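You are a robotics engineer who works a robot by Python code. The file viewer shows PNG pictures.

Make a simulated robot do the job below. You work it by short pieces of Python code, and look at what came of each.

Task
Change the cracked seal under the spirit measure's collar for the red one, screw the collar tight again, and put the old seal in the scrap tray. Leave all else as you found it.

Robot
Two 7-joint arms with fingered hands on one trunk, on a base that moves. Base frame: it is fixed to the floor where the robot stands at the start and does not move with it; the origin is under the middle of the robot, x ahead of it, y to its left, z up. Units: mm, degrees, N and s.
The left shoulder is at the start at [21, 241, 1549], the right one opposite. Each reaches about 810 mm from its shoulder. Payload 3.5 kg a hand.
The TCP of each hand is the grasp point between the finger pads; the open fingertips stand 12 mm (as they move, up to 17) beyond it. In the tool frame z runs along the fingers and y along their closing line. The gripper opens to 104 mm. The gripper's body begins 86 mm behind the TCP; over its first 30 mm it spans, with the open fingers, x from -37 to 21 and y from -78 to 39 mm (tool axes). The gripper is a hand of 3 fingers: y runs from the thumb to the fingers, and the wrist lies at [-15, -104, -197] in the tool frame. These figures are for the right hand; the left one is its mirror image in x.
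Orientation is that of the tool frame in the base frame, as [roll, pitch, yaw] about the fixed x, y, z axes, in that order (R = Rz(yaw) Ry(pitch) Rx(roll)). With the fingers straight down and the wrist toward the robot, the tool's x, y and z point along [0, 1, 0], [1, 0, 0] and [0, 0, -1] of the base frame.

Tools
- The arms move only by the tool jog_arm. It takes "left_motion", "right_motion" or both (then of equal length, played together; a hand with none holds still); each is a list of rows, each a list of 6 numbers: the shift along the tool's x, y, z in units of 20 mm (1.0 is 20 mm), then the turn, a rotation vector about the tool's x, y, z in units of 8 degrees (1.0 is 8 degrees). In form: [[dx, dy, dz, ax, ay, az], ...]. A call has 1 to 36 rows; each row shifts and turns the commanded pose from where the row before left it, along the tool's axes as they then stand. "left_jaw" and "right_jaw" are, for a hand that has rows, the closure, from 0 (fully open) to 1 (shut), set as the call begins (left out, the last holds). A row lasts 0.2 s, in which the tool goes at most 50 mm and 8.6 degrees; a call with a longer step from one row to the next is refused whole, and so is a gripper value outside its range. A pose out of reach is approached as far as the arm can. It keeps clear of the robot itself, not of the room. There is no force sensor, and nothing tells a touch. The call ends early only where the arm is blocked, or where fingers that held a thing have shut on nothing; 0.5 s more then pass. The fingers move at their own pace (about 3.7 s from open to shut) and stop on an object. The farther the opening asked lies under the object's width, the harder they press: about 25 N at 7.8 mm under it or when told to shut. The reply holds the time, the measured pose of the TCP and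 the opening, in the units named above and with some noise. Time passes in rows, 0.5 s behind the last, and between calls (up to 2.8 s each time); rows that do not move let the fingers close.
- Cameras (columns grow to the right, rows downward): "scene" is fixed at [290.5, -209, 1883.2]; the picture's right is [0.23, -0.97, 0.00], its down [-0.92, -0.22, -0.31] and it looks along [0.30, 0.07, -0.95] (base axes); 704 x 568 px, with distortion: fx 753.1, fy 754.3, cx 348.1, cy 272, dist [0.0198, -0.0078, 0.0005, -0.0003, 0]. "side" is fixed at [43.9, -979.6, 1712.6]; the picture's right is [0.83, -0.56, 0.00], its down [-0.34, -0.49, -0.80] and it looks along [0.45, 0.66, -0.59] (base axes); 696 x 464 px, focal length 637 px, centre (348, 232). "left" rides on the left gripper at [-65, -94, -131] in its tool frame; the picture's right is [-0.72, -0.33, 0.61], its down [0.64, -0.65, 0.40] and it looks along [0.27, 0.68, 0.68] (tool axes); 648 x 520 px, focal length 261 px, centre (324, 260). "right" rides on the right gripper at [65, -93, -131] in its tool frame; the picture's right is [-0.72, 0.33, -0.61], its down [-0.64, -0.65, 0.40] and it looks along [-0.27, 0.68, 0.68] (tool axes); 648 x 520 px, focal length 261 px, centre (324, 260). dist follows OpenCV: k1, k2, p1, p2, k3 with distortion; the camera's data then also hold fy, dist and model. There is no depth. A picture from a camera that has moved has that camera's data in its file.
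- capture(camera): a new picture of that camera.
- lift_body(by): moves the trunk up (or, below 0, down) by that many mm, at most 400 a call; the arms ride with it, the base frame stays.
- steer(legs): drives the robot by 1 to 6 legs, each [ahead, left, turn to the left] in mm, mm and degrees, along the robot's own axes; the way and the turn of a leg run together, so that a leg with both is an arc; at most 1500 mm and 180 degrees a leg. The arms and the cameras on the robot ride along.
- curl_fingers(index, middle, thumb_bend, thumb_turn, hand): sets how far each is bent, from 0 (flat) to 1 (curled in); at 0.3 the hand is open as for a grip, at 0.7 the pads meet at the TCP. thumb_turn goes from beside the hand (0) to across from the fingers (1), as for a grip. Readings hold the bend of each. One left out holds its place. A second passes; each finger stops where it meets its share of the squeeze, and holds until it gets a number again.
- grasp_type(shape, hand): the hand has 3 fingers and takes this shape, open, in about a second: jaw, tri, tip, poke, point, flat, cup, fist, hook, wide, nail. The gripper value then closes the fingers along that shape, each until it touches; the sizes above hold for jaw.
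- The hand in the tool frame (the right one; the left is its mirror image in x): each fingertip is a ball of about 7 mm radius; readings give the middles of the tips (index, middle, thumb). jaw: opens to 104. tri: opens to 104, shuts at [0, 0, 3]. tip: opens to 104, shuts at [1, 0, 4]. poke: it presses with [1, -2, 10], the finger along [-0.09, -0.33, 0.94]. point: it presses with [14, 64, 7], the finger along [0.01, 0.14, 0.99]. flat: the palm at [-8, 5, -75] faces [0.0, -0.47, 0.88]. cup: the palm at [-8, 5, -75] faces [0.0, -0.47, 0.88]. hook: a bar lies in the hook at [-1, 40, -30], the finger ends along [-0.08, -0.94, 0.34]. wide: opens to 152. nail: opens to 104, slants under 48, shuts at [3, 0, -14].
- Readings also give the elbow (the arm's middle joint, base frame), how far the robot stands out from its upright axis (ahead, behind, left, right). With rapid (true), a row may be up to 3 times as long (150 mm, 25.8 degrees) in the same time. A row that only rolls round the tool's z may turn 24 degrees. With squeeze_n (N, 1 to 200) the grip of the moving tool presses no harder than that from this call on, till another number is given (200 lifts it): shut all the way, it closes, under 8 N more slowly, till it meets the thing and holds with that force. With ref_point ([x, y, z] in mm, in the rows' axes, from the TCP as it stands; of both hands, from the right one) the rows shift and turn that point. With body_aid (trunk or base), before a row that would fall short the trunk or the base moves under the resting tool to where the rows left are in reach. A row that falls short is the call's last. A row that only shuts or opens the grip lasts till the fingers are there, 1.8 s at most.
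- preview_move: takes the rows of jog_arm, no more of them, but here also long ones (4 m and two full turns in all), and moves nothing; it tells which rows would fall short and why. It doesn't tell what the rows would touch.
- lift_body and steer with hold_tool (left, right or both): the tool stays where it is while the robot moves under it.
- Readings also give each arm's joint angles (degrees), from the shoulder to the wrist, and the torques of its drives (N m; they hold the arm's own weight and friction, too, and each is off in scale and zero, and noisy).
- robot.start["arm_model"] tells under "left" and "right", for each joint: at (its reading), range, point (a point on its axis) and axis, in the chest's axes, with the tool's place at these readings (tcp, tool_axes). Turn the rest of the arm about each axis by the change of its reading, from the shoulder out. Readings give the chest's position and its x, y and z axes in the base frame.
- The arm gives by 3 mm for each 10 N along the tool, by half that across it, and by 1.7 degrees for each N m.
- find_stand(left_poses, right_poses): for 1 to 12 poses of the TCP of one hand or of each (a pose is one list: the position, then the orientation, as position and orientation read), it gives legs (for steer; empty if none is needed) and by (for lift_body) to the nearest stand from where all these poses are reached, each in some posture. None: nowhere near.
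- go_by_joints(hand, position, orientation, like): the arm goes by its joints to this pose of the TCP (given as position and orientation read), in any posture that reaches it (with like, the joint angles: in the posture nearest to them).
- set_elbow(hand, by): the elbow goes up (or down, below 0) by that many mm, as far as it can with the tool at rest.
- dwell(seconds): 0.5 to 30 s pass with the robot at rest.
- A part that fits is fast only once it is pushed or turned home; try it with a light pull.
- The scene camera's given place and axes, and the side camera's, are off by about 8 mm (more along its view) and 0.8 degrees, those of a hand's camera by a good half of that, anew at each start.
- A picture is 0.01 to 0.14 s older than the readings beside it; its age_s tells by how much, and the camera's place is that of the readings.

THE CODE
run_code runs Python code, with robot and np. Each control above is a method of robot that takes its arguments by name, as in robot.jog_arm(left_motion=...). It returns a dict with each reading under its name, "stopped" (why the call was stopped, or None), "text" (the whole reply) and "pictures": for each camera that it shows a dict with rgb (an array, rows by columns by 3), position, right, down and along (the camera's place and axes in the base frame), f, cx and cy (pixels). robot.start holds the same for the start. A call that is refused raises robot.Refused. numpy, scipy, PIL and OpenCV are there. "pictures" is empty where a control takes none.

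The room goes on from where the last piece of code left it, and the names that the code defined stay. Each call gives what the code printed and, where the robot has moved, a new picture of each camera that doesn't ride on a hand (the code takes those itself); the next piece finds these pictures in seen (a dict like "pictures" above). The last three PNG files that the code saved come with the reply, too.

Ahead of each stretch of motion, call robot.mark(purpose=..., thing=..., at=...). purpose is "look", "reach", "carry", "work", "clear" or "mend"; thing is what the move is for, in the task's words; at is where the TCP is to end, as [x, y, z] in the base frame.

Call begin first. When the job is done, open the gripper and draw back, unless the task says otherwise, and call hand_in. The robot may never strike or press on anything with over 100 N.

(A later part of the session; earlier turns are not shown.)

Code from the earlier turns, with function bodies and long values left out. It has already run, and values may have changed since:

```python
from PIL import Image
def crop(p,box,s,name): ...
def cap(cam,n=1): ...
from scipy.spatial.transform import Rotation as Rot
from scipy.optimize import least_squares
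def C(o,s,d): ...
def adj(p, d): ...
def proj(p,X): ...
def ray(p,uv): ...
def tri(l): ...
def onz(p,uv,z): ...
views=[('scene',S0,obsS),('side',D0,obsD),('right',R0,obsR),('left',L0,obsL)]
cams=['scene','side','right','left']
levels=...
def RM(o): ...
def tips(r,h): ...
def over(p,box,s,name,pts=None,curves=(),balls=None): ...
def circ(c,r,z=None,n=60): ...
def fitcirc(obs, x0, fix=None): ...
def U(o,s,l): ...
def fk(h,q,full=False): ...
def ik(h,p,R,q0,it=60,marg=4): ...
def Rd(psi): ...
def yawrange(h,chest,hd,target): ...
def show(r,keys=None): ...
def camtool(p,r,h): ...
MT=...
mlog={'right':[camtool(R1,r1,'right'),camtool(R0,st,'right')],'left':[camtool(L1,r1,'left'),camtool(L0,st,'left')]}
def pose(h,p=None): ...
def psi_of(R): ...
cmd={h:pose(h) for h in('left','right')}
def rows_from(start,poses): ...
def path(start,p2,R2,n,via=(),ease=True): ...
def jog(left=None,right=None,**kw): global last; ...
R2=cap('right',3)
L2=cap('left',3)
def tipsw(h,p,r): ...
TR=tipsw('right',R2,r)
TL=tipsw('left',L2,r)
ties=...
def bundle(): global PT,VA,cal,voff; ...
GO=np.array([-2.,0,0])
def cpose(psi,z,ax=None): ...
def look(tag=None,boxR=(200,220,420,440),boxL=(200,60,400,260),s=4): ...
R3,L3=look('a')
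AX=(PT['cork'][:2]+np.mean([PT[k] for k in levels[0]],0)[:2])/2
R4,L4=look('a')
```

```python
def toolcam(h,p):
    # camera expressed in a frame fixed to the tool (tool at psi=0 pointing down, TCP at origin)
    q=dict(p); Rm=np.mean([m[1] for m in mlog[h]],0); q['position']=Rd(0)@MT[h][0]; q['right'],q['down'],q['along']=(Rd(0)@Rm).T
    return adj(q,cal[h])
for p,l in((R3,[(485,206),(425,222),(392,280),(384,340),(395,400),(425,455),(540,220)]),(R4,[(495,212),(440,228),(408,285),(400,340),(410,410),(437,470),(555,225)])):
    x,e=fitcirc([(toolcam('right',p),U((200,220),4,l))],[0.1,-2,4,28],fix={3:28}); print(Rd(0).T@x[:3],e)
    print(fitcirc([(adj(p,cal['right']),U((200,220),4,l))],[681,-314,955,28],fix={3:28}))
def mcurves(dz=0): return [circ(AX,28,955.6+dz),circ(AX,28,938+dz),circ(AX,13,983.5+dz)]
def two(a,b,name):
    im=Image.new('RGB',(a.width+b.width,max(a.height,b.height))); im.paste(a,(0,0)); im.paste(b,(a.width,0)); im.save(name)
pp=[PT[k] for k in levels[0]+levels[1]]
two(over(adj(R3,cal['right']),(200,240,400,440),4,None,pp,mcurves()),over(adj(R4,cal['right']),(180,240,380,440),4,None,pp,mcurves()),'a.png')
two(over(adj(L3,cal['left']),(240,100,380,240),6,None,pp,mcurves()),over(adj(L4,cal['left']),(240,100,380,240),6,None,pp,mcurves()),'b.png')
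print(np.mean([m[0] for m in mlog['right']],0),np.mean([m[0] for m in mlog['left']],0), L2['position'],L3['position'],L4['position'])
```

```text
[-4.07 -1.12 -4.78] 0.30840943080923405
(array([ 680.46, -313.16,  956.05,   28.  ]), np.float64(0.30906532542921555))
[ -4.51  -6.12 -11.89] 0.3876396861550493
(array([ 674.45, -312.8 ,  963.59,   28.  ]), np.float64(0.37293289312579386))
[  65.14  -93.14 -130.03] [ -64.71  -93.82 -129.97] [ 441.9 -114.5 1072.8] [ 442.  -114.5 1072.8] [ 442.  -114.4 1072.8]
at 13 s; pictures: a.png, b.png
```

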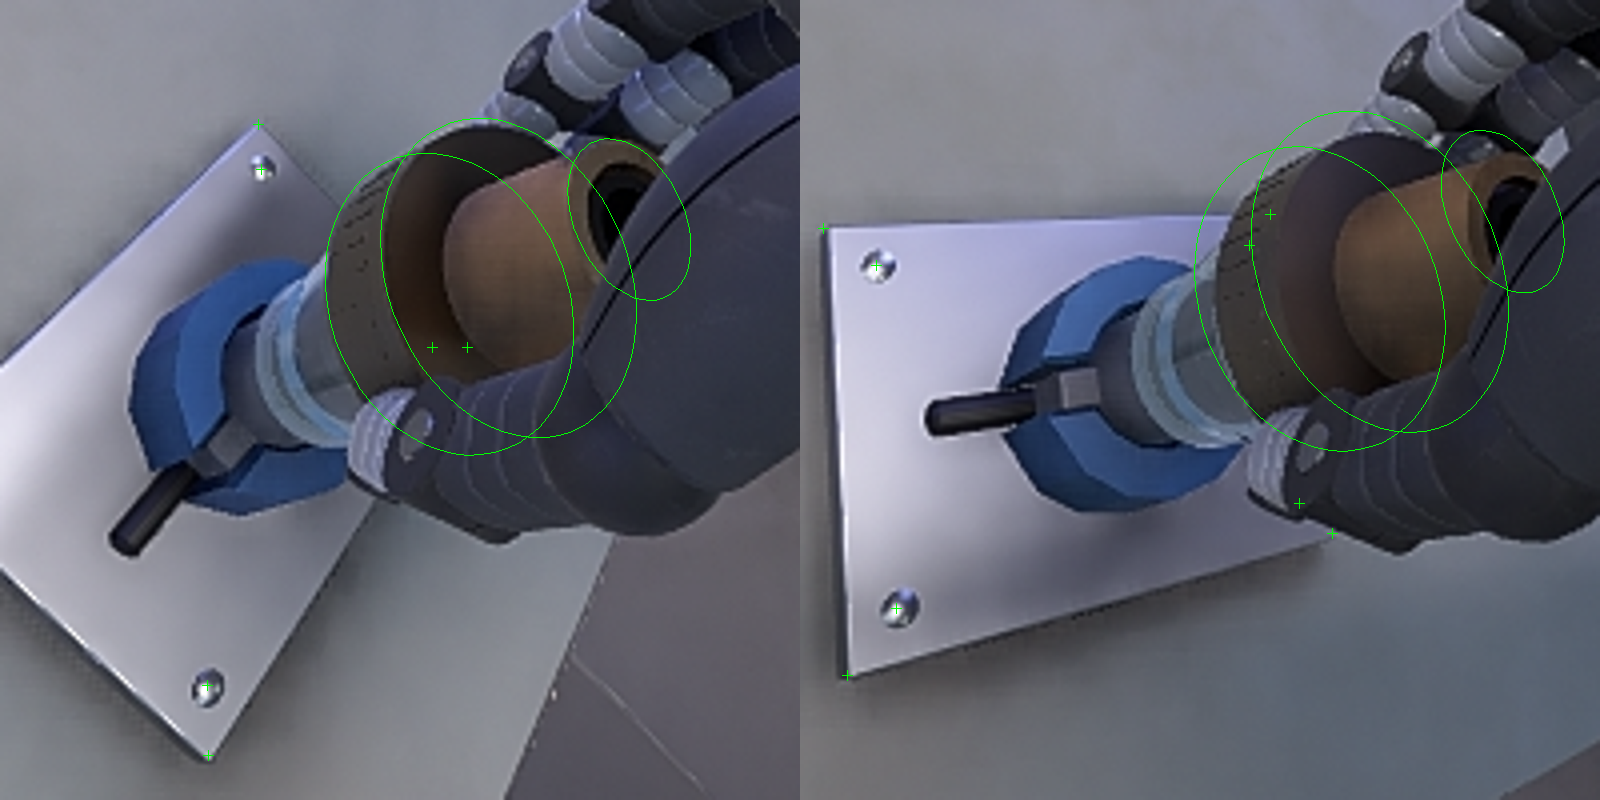

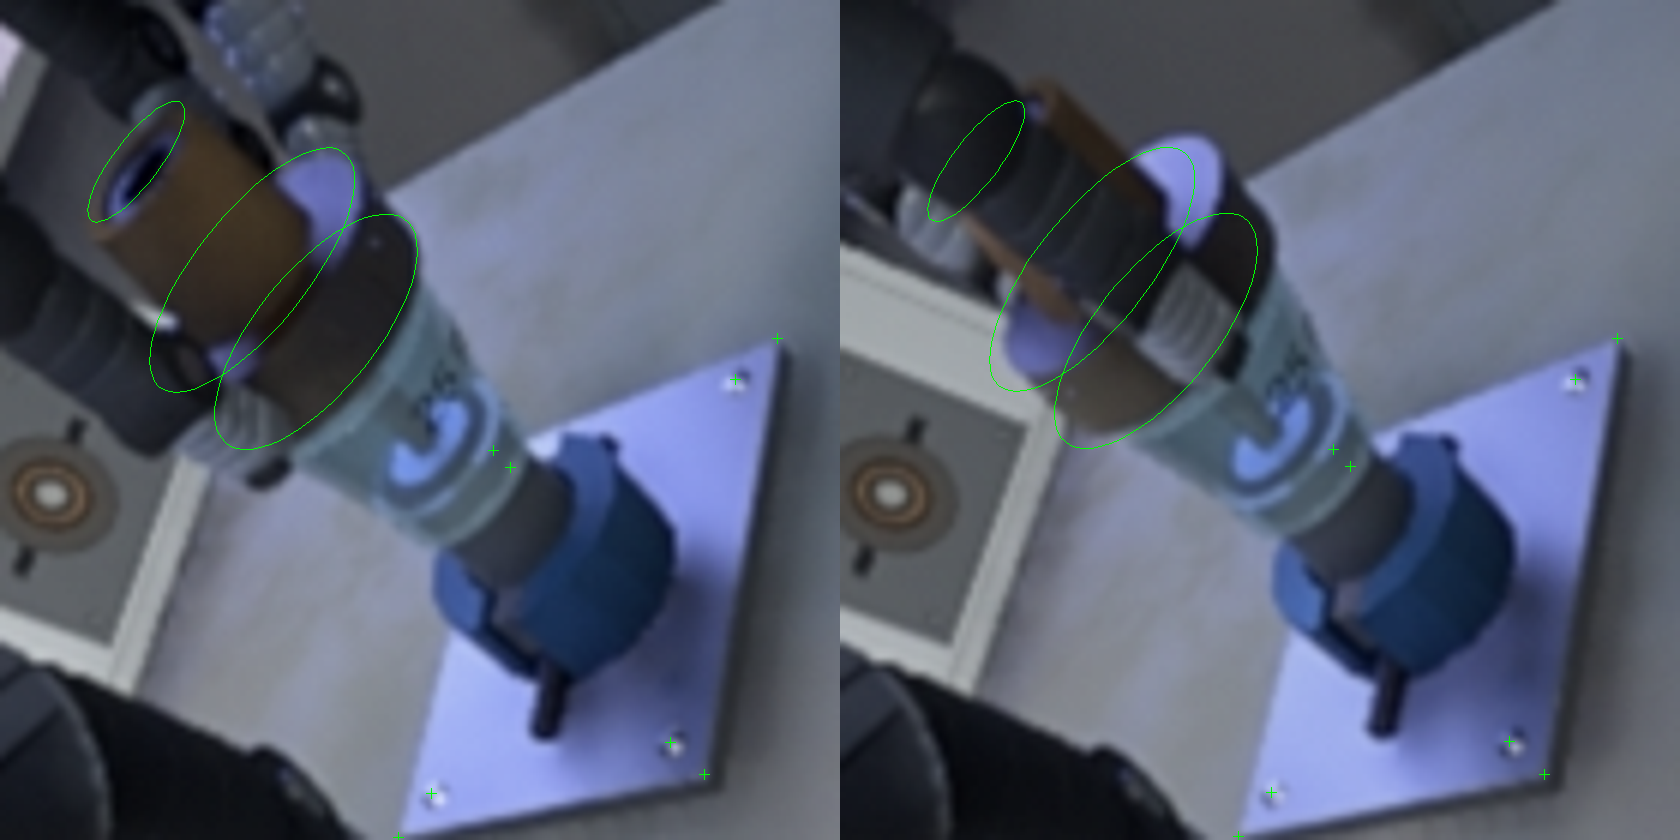

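```python
MT['right']=(np.array([65,-93.4,-130.6]),0); MT['left']=(np.array([-65,-93.6,-130.6]),0)
def tipctr(r,h):
    t=np.array(r[h+'_fingertips'])[:,:2]; A=2*(t[1:]-t[0]); b=(t[1:]**2).sum(1)-(t[0]**2).sum(); c=np.linalg.solve(A,b); return c,np.linalg.norm(t[0]-c)
def turn(a0,a1,z0,z1,go1=None,step=8.4,ax=None):
    global GO
    n=int(np.ceil(abs(a1-a0)/step)); g0=GO.copy(); ps=[]
    for i in range(1,n+1):
        if go1 is not None: GO=g0+(np.array(go1)-g0)*min(1,i/min(n,4))
        ps.append(cpose(a0+(a1-a0)*i/n,z0+(z1-z0)*i/n,ax))
    return ps
robot.mark(purpose='work',thing="unscrew the spirit measure's collar",at=cpose(75,952)[0].tolist())
ps=turn(-35,75,951,951.8,[-6,-1.5,0])
ext=[cpose(a,953) for a in range(85,226,10)]
print(robot.preview_move(right_motion=rows_from(cmd['right'],ps+ext))['text'])
r=jog(right=ps); print(tipctr(r,'right'))
def look2(dz=0,boxR=(180,220,400,440),boxL=(230,90,380,240)):
    a=cap('right',2); b=cap('left',2); bb=adj(b,cal['left']); bb['position']=bb['position']+voff[7,:3]
    two(over(adj(a,cal['right']),boxR,4,None,pp,mcurves(dz)),over(bb,boxL,6,None,pp,mcurves(dz)),'a.png'); return a,b
R5,L5=look2()
```

```text
every row is in reach
right fingertips at the last pose, as now bent (base frame): [[670.0, -345.0, 950.0], [656.0, -334.0, 950.0], [706.0, -294.0, 951.0]]
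right t 16.4 pos [ 676.51 -311.05  952.04] psi 75.03 err [ 0.38 -0.09  0.24] rot err [ 0.09 -0.08  0.03] gap 42.4 
  tips [[6.2, 28.4, 4.2], [-12.0, 29.2, 4.3], [0.8, -35.0, 2.6]] q [97.1, 37.8, -144.1, 97.4, -19.6, 9.9, 94.3] tau [11.6, -0.85, 4.33, -0.13, 0.22, 0.18, -0.04] chest [277.9, -141.3, 1368.7]
(array([-4.28, -2.64]), np.float64(32.759373852881154))
at 16 s; pictures: scene, side, a.png
```

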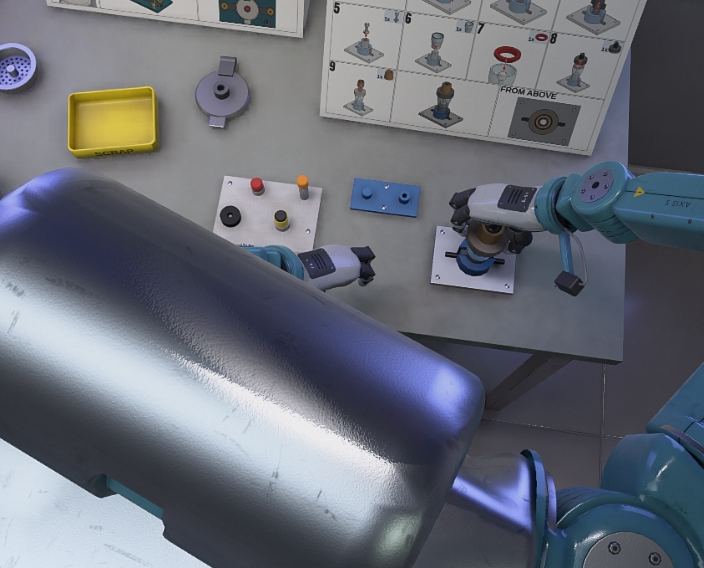

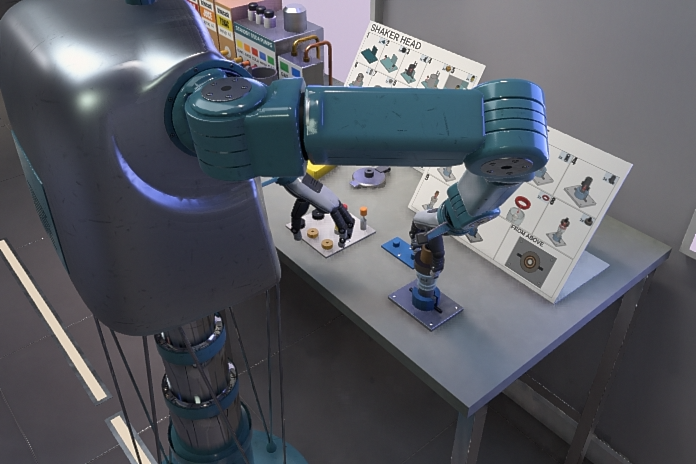

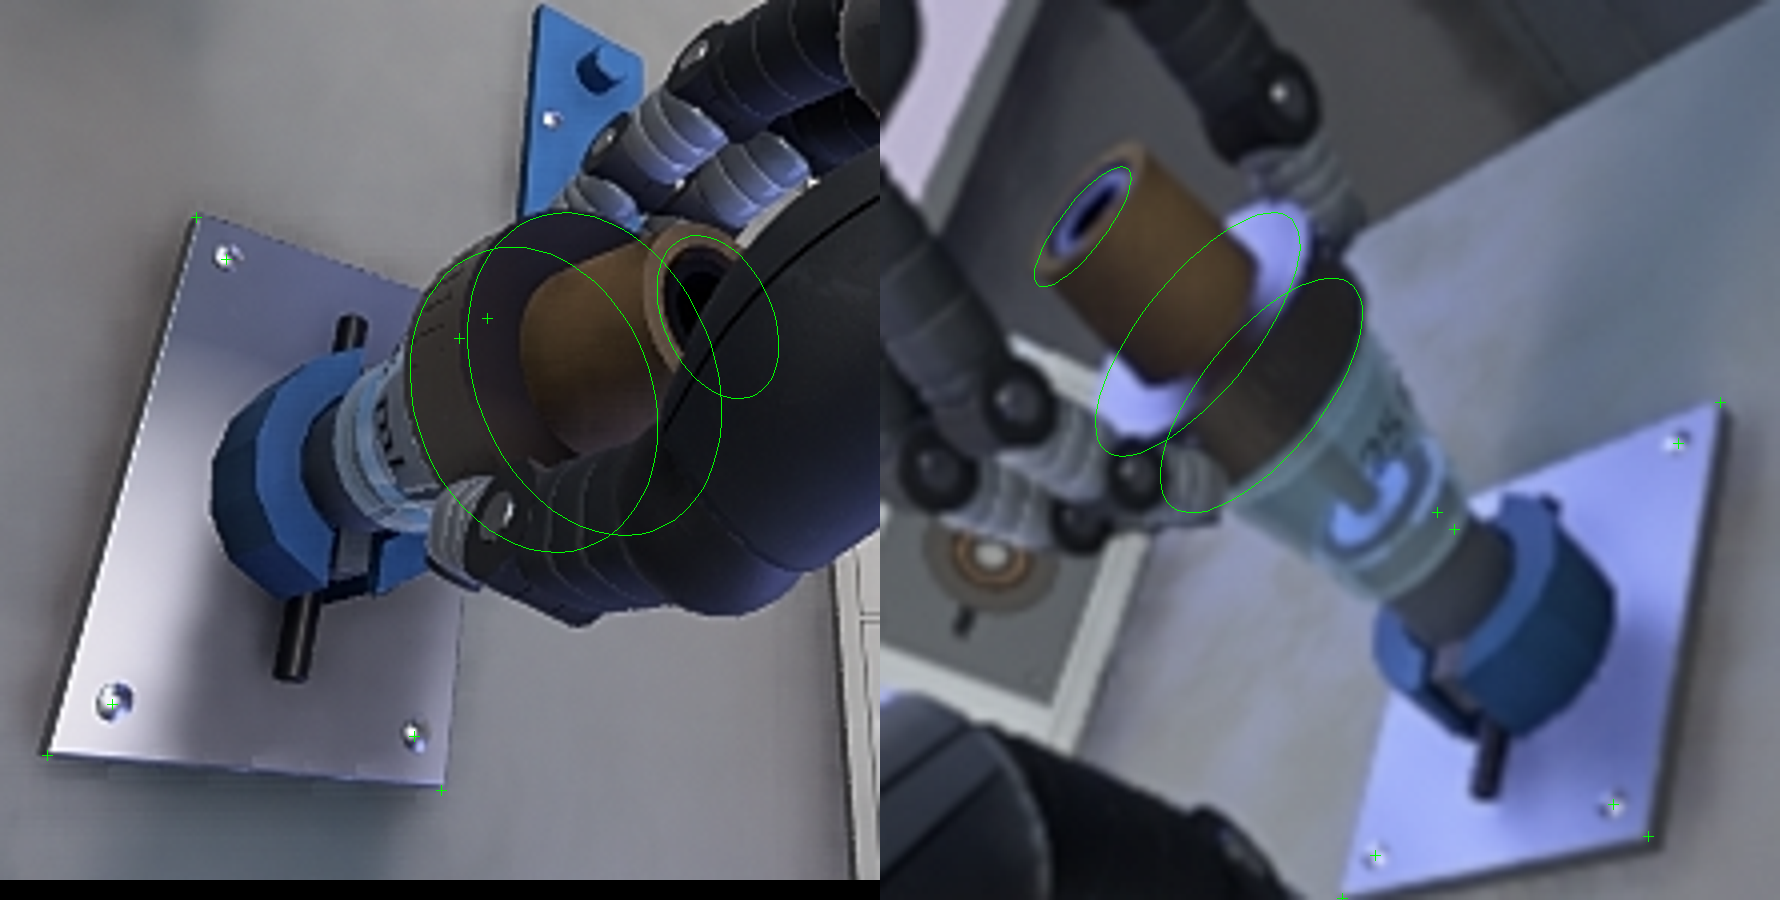

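```python
g=GO.copy()
print(robot.preview_move(right_motion=rows_from(cmd['right'],[cpose(a,953) for a in range(83,300,8)]))['text'])
robot.mark(purpose='work',thing="unscrew the spirit measure's collar",at=cpose(215,954).tolist() if False else cpose(215,954)[0].tolist())
r=jog(right=turn(75,215,951.8,954,[-4.8,-2.2,0])); print(tipctr(r,'right'))
R6,L6=look2(3)
```

```text
every row is in reach
right fingertips at the last pose, as now bent (base frame): [[706.0, -335.0, 950.0], [691.0, -345.0, 950.0], [671.0, -284.0, 951.0]]
right t 20.2 pos [ 682.73 -319.2   953.32] psi -144.57 err [ 0.24 -0.04 -0.68] rot err [ 0.34 -0.14  0.43] gap 42.4 
  tips [[6.2, 28.4, 4.2], [-12.0, 29.2, 4.3], [0.8, -35.0, 2.6]] q [82.8, 11.1, -122.2, 62.8, -72.1, 91.2, 13.7] tau [14.22, 0.48, 3.53, -0.86, -0.03, 1.02, 0.02] chest [278.0, -141.4, 1369.0]
(array([-4.28, -2.64]), np.float64(32.759373852881154))
at 20 s; pictures: scene, side, a.png
```

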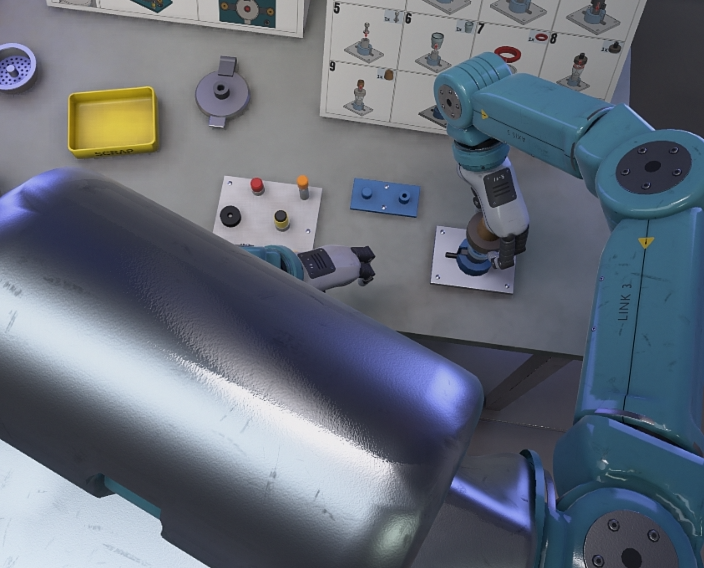

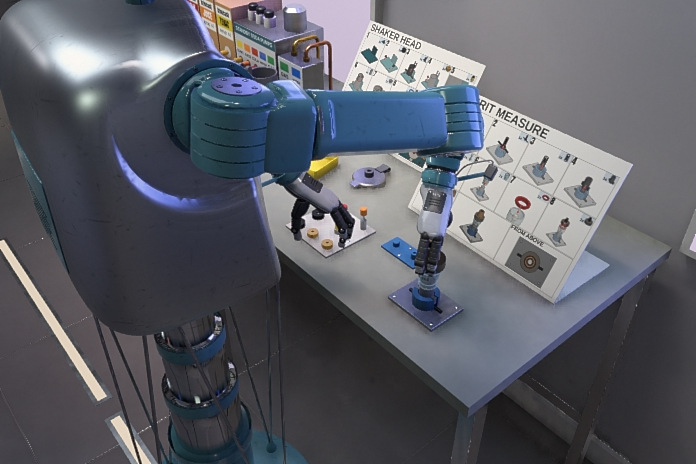

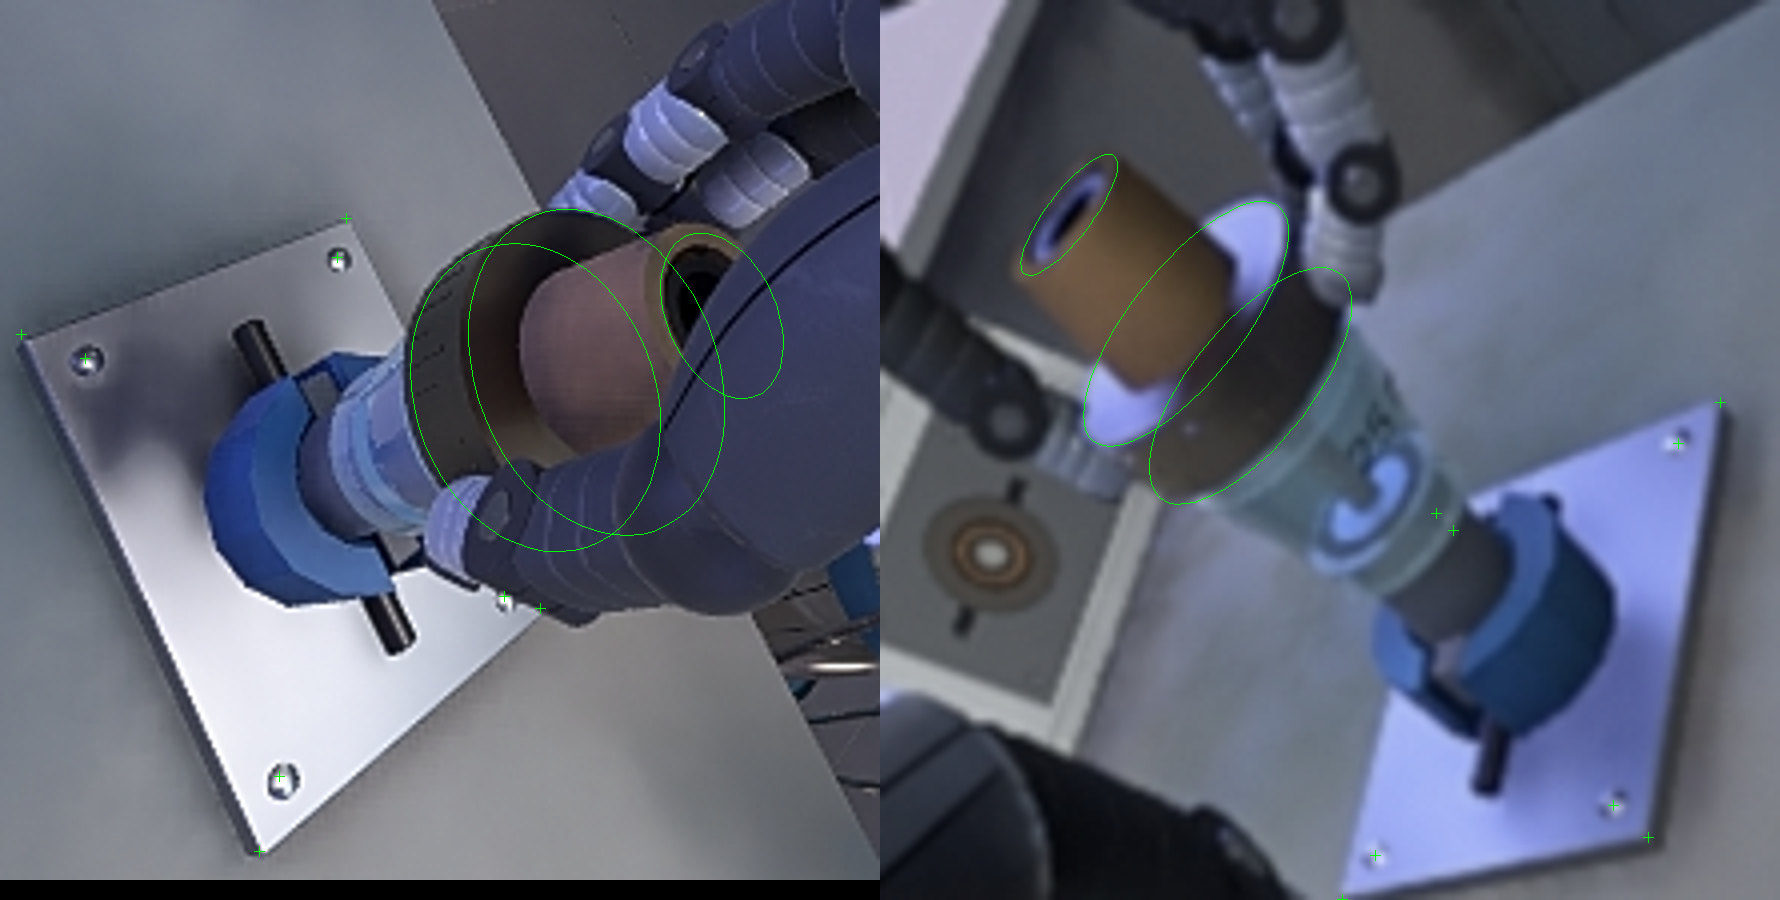

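```python
print(robot.preview_move(right_motion=rows_from(cmd['right'],[cpose(a,956) for a in range(223,480,8)]))['text'])
robot.mark(purpose='work',thing="unscrew the spirit measure's collar",at=cpose(265,957.5)[0].tolist())
r=jog(right=turn(215,265,954,957.5,[-3.5,-1.9,0])); print(tipctr(r,'right'))
R7,L7=look2(6.5)
def strip(ps,box,s,name):
    ims=[over(p,box,s,None) for p in ps]; im=Image.new('RGB',(sum(i.width for i in ims),ims[0].height))
    for k,i in enumerate(ims): im.paste(i,(k*i.width,0))
    im.save(name)
strip([L2,L6,L7],(270,130,360,230),6.5,'b.png')
```

```text
right hand would fall short: row 27, 28, 29, 30, 31, 32, 33 (row 27: joint 3 at its end (1 is at the shoulder); short by 1.0 mm and 7.0 degrees; another posture of the arm reaches the last pose; with body_aid the robot looks for a place from which the rows are in reach)
right fingertips at the last pose, as now bent (base frame): [[657.0, -294.0, 952.0], [673.0, -284.0, 952.0], [693.0, -345.0, 953.0]]
right t 21.8 pos [ 685.23 -316.56  957.36] psi -94.71 err [ 0.37 -0.39 -0.14] rot err [ 0.39 -0.04  0.29] gap 43.2 
  tips [[6.5, 28.3, 4.2], [-10.3, 29.0, 4.3], [0.8, -35.0, 2.6]] q [86.1, 12.4, -125.0, 84.9, -99.1, 89.7, -7.7] tau [13.92, 0.73, 3.99, -0.45, -0.28, 1.08, -0.01] chest [277.5, -140.7, 1369.2]
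(array([-3.21, -2.73]), np.float64(32.515427835988945))
at 22 s; pictures: scene, side, a.png, b.png
```

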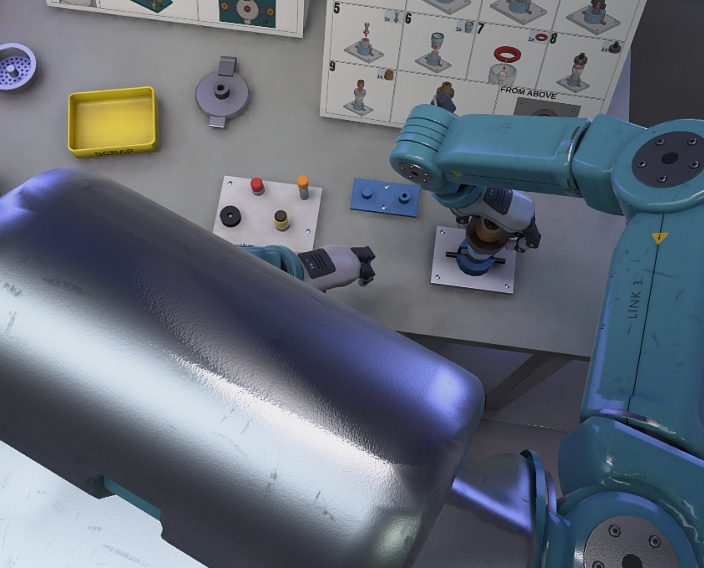

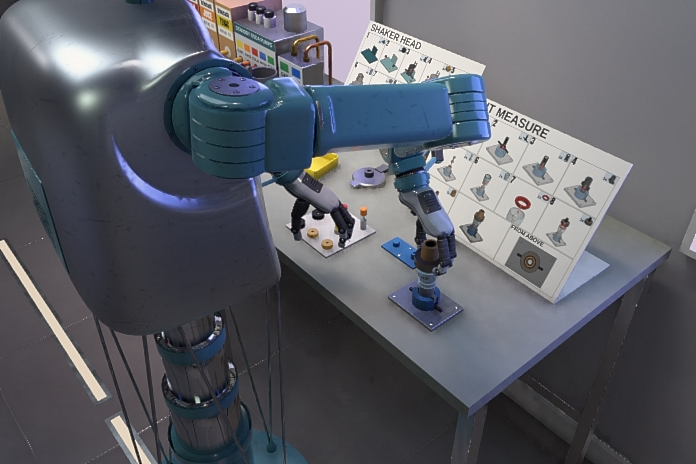

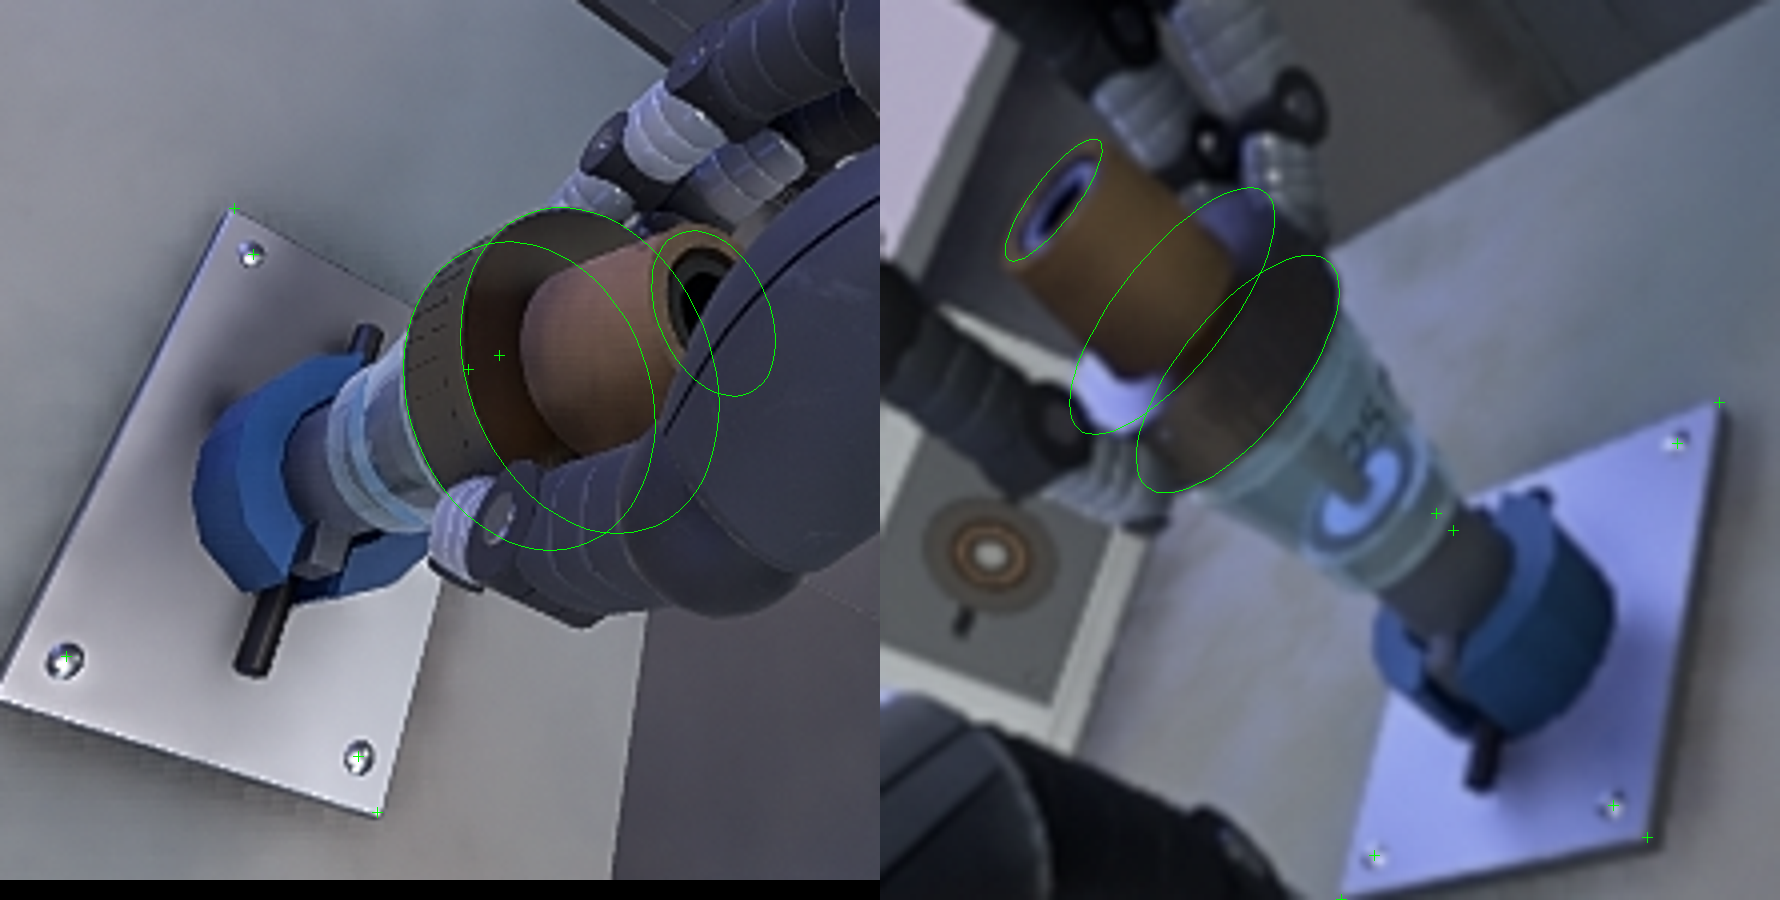

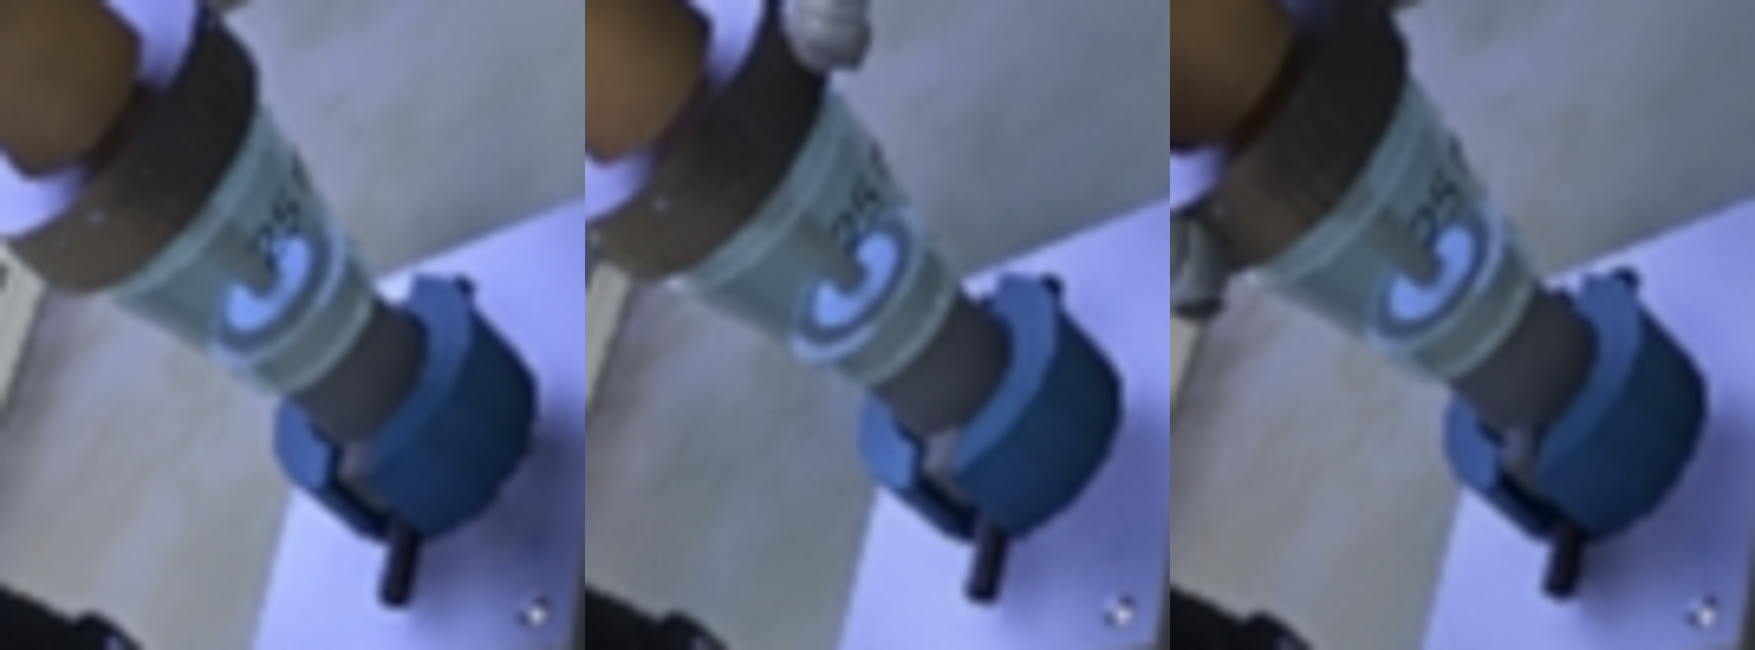

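```python
robot.mark(purpose='work',thing="unscrew the spirit measure's collar",at=cpose(315,956.8)[0].tolist())
r=jog(right=turn(265,315,957.5,956.8)); print(tipctr(r,'right'))
R8,L8=look2(5.8)
strip([L2,L7,L8],(270,130,360,230),6.5,'b.png')
```

```text
right t 23.4 pos [ 684.77 -314.21  956.58] psi -44.99 err [-0.58 -1.37 -0.22] rot err [-0.05  0.32  0.01] gap 43.0 
  tips [[6.5, 27.4, 4.2], [-10.3, 29.0, 4.3], [0.8, -35.0, 2.6]] q [89.2, 20.0, -131.2, 106.7, -130.9, 81.4, -31.0] tau [12.25, 0.01, 4.11, 0.38, -0.47, 0.52, -0.06] chest [279.4, -141.0, 1368.8]
(array([-4.87, -3.02]), np.float64(32.4779648824423))
at 23 s; pictures: scene, side, a.png, b.png
```

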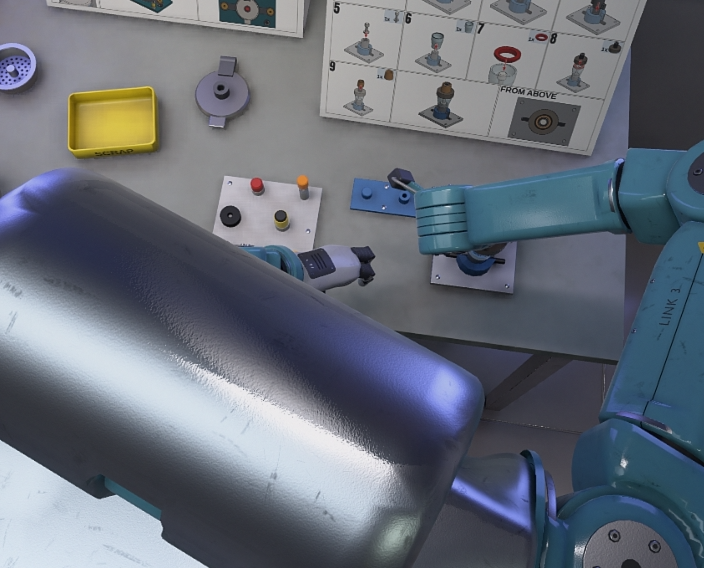

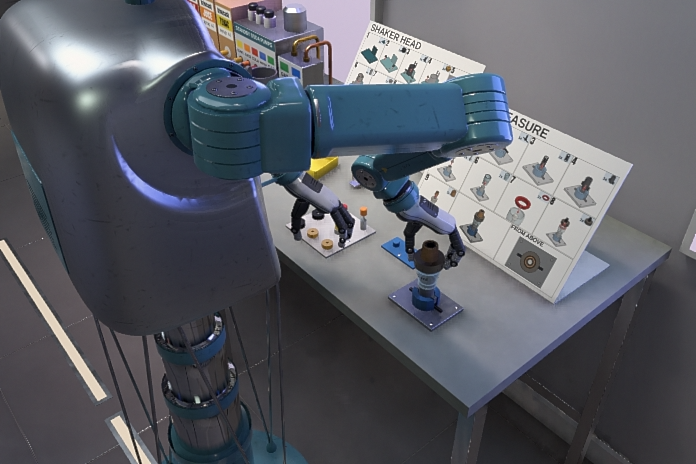

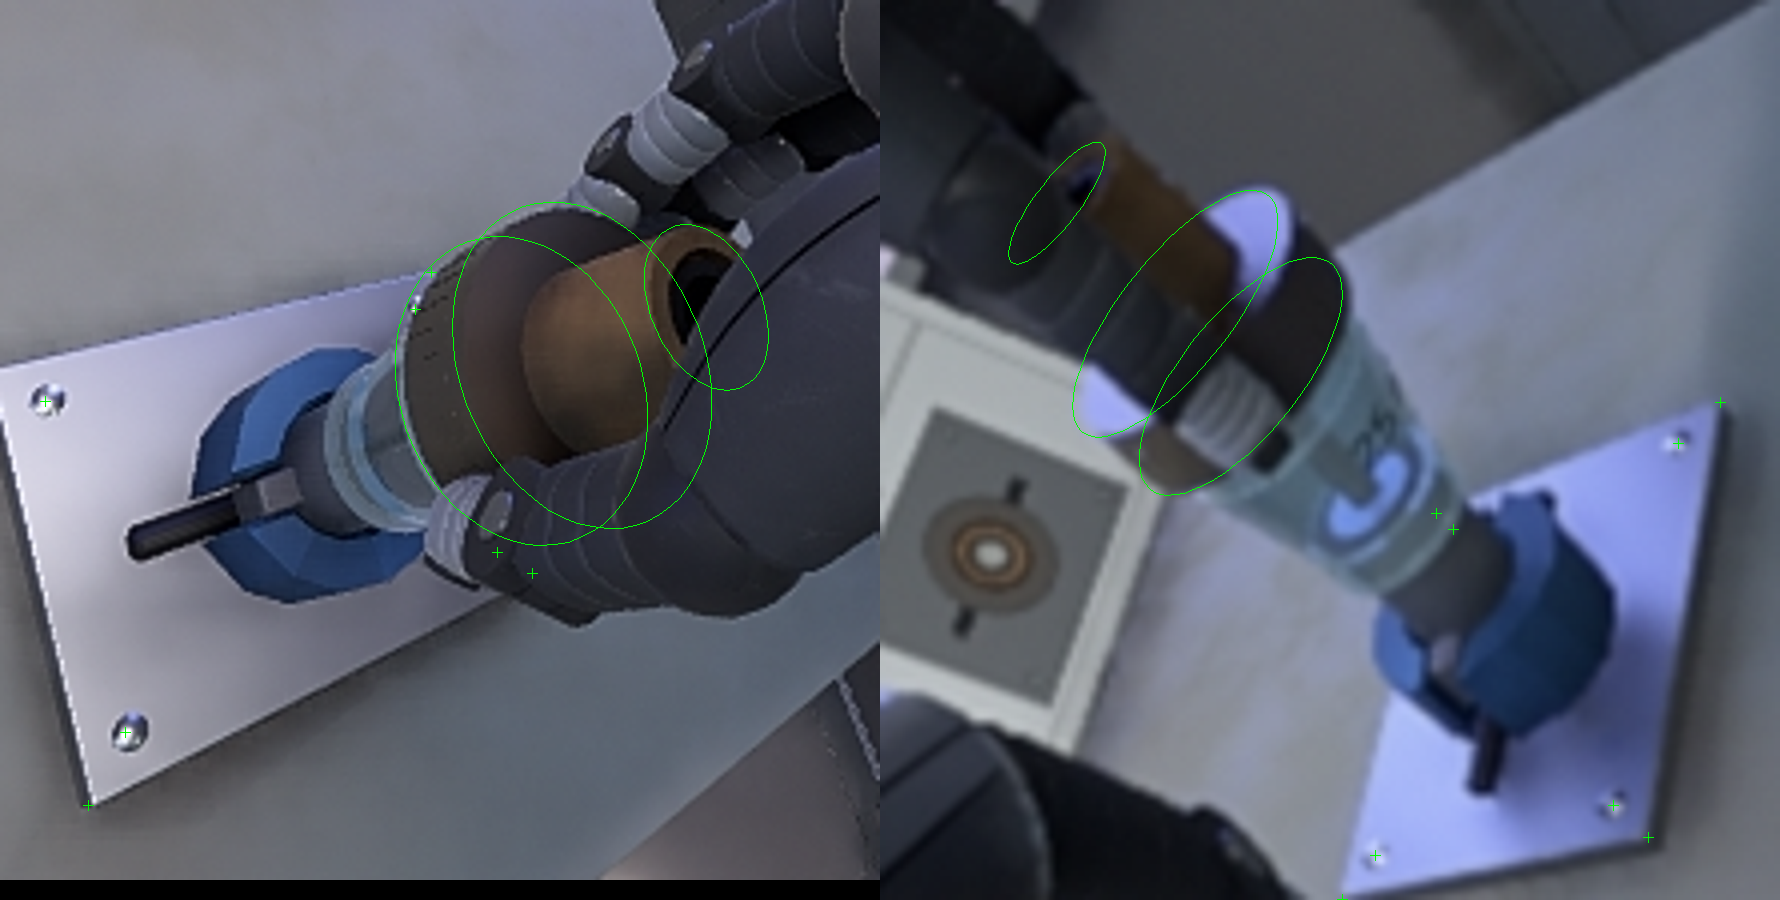

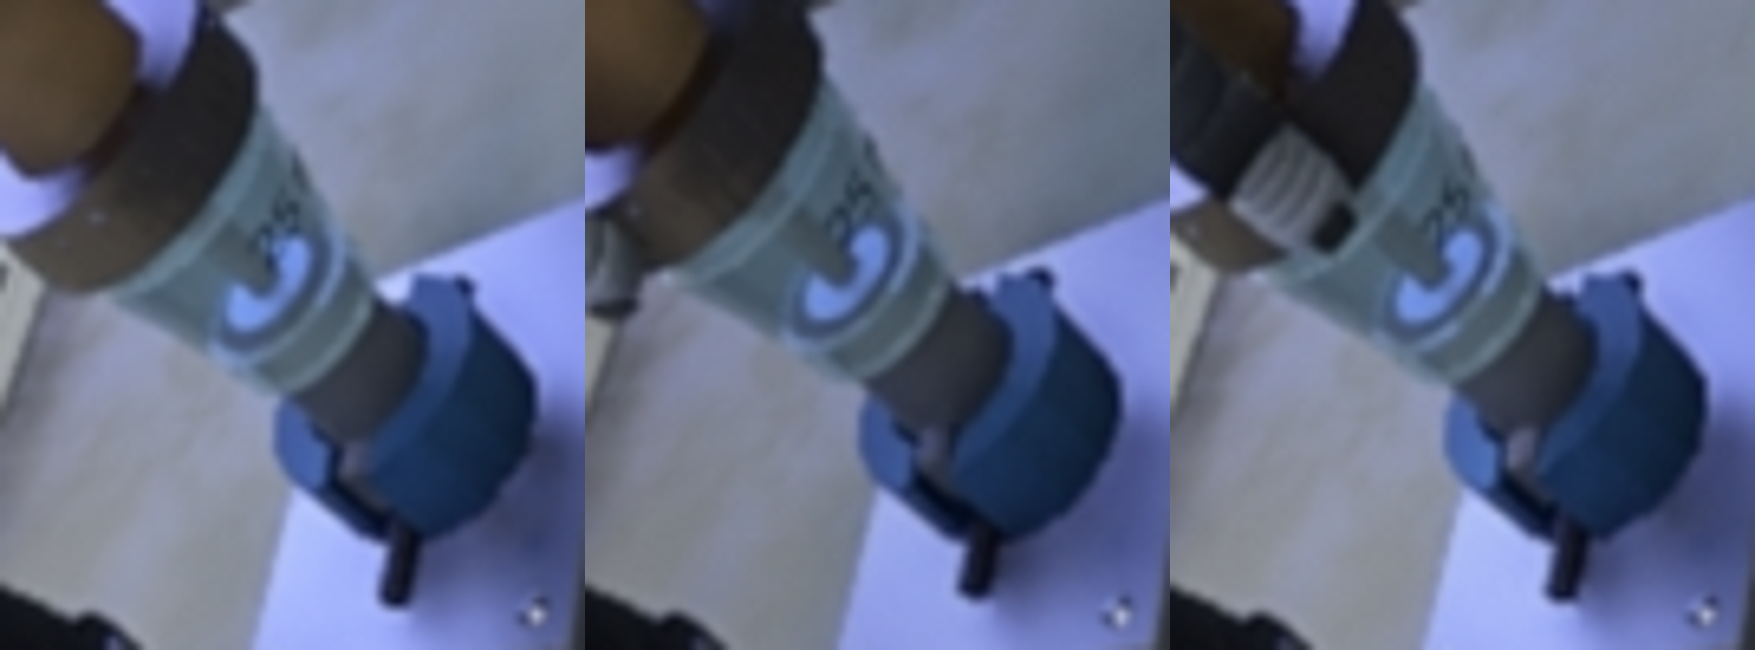

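```python
print(robot.preview_move(right_motion=rows_from(cmd['right'],[cpose(a,957.5) for a in range(323,500,8)]))['text'])
robot.mark(purpose='work',thing="unscrew the spirit measure's collar",at=cpose(405,957.5)[0].tolist())
r=jog(right=turn(315,405,956.8,957.5)); print(tipctr(r,'right'))
R9,L9=look2(6.5)
strip([L2,L8,L9],(270,130,360,230),6.5,'b.png')
```

```text
right hand would fall short: row 14, 15, 16, 17, 18, 19, 20, 21, 22, 23 (row 14: joint 3 at its end (1 is at the shoulder); short by 0.0 mm and 3.0 degrees; another posture of the arm reaches the last pose; with body_aid the robot looks for a place from which the rows are in reach)
right fingertips at the last pose, as now bent (base frame): [[653.0, -303.0, 954.0], [662.0, -290.0, 954.0], [703.0, -339.0, 955.0]]
right t 26.0 pos [ 681.54 -312.03  957.67] psi 45.18 err [ 1.13 -1.88  0.17] rot err [-0.21  0.13  0.18] gap 43.0 
  tips [[4.9, 28.4, 3.5], [-10.3, 29.0, 4.3], [0.8, -35.0, 2.6]] q [80.7, 50.3, -119.3, 108.7, -142.6, 25.9, -134.1] tau [11.17, 0.37, 6.1, 1.21, -0.14, -0.72, -0.06] chest [278.3, -140.9, 1370.0]
(array([-3.95, -2.86]), np.float64(32.48797739302522))
at 26 s; pictures: scene, side, a.png, b.png
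```

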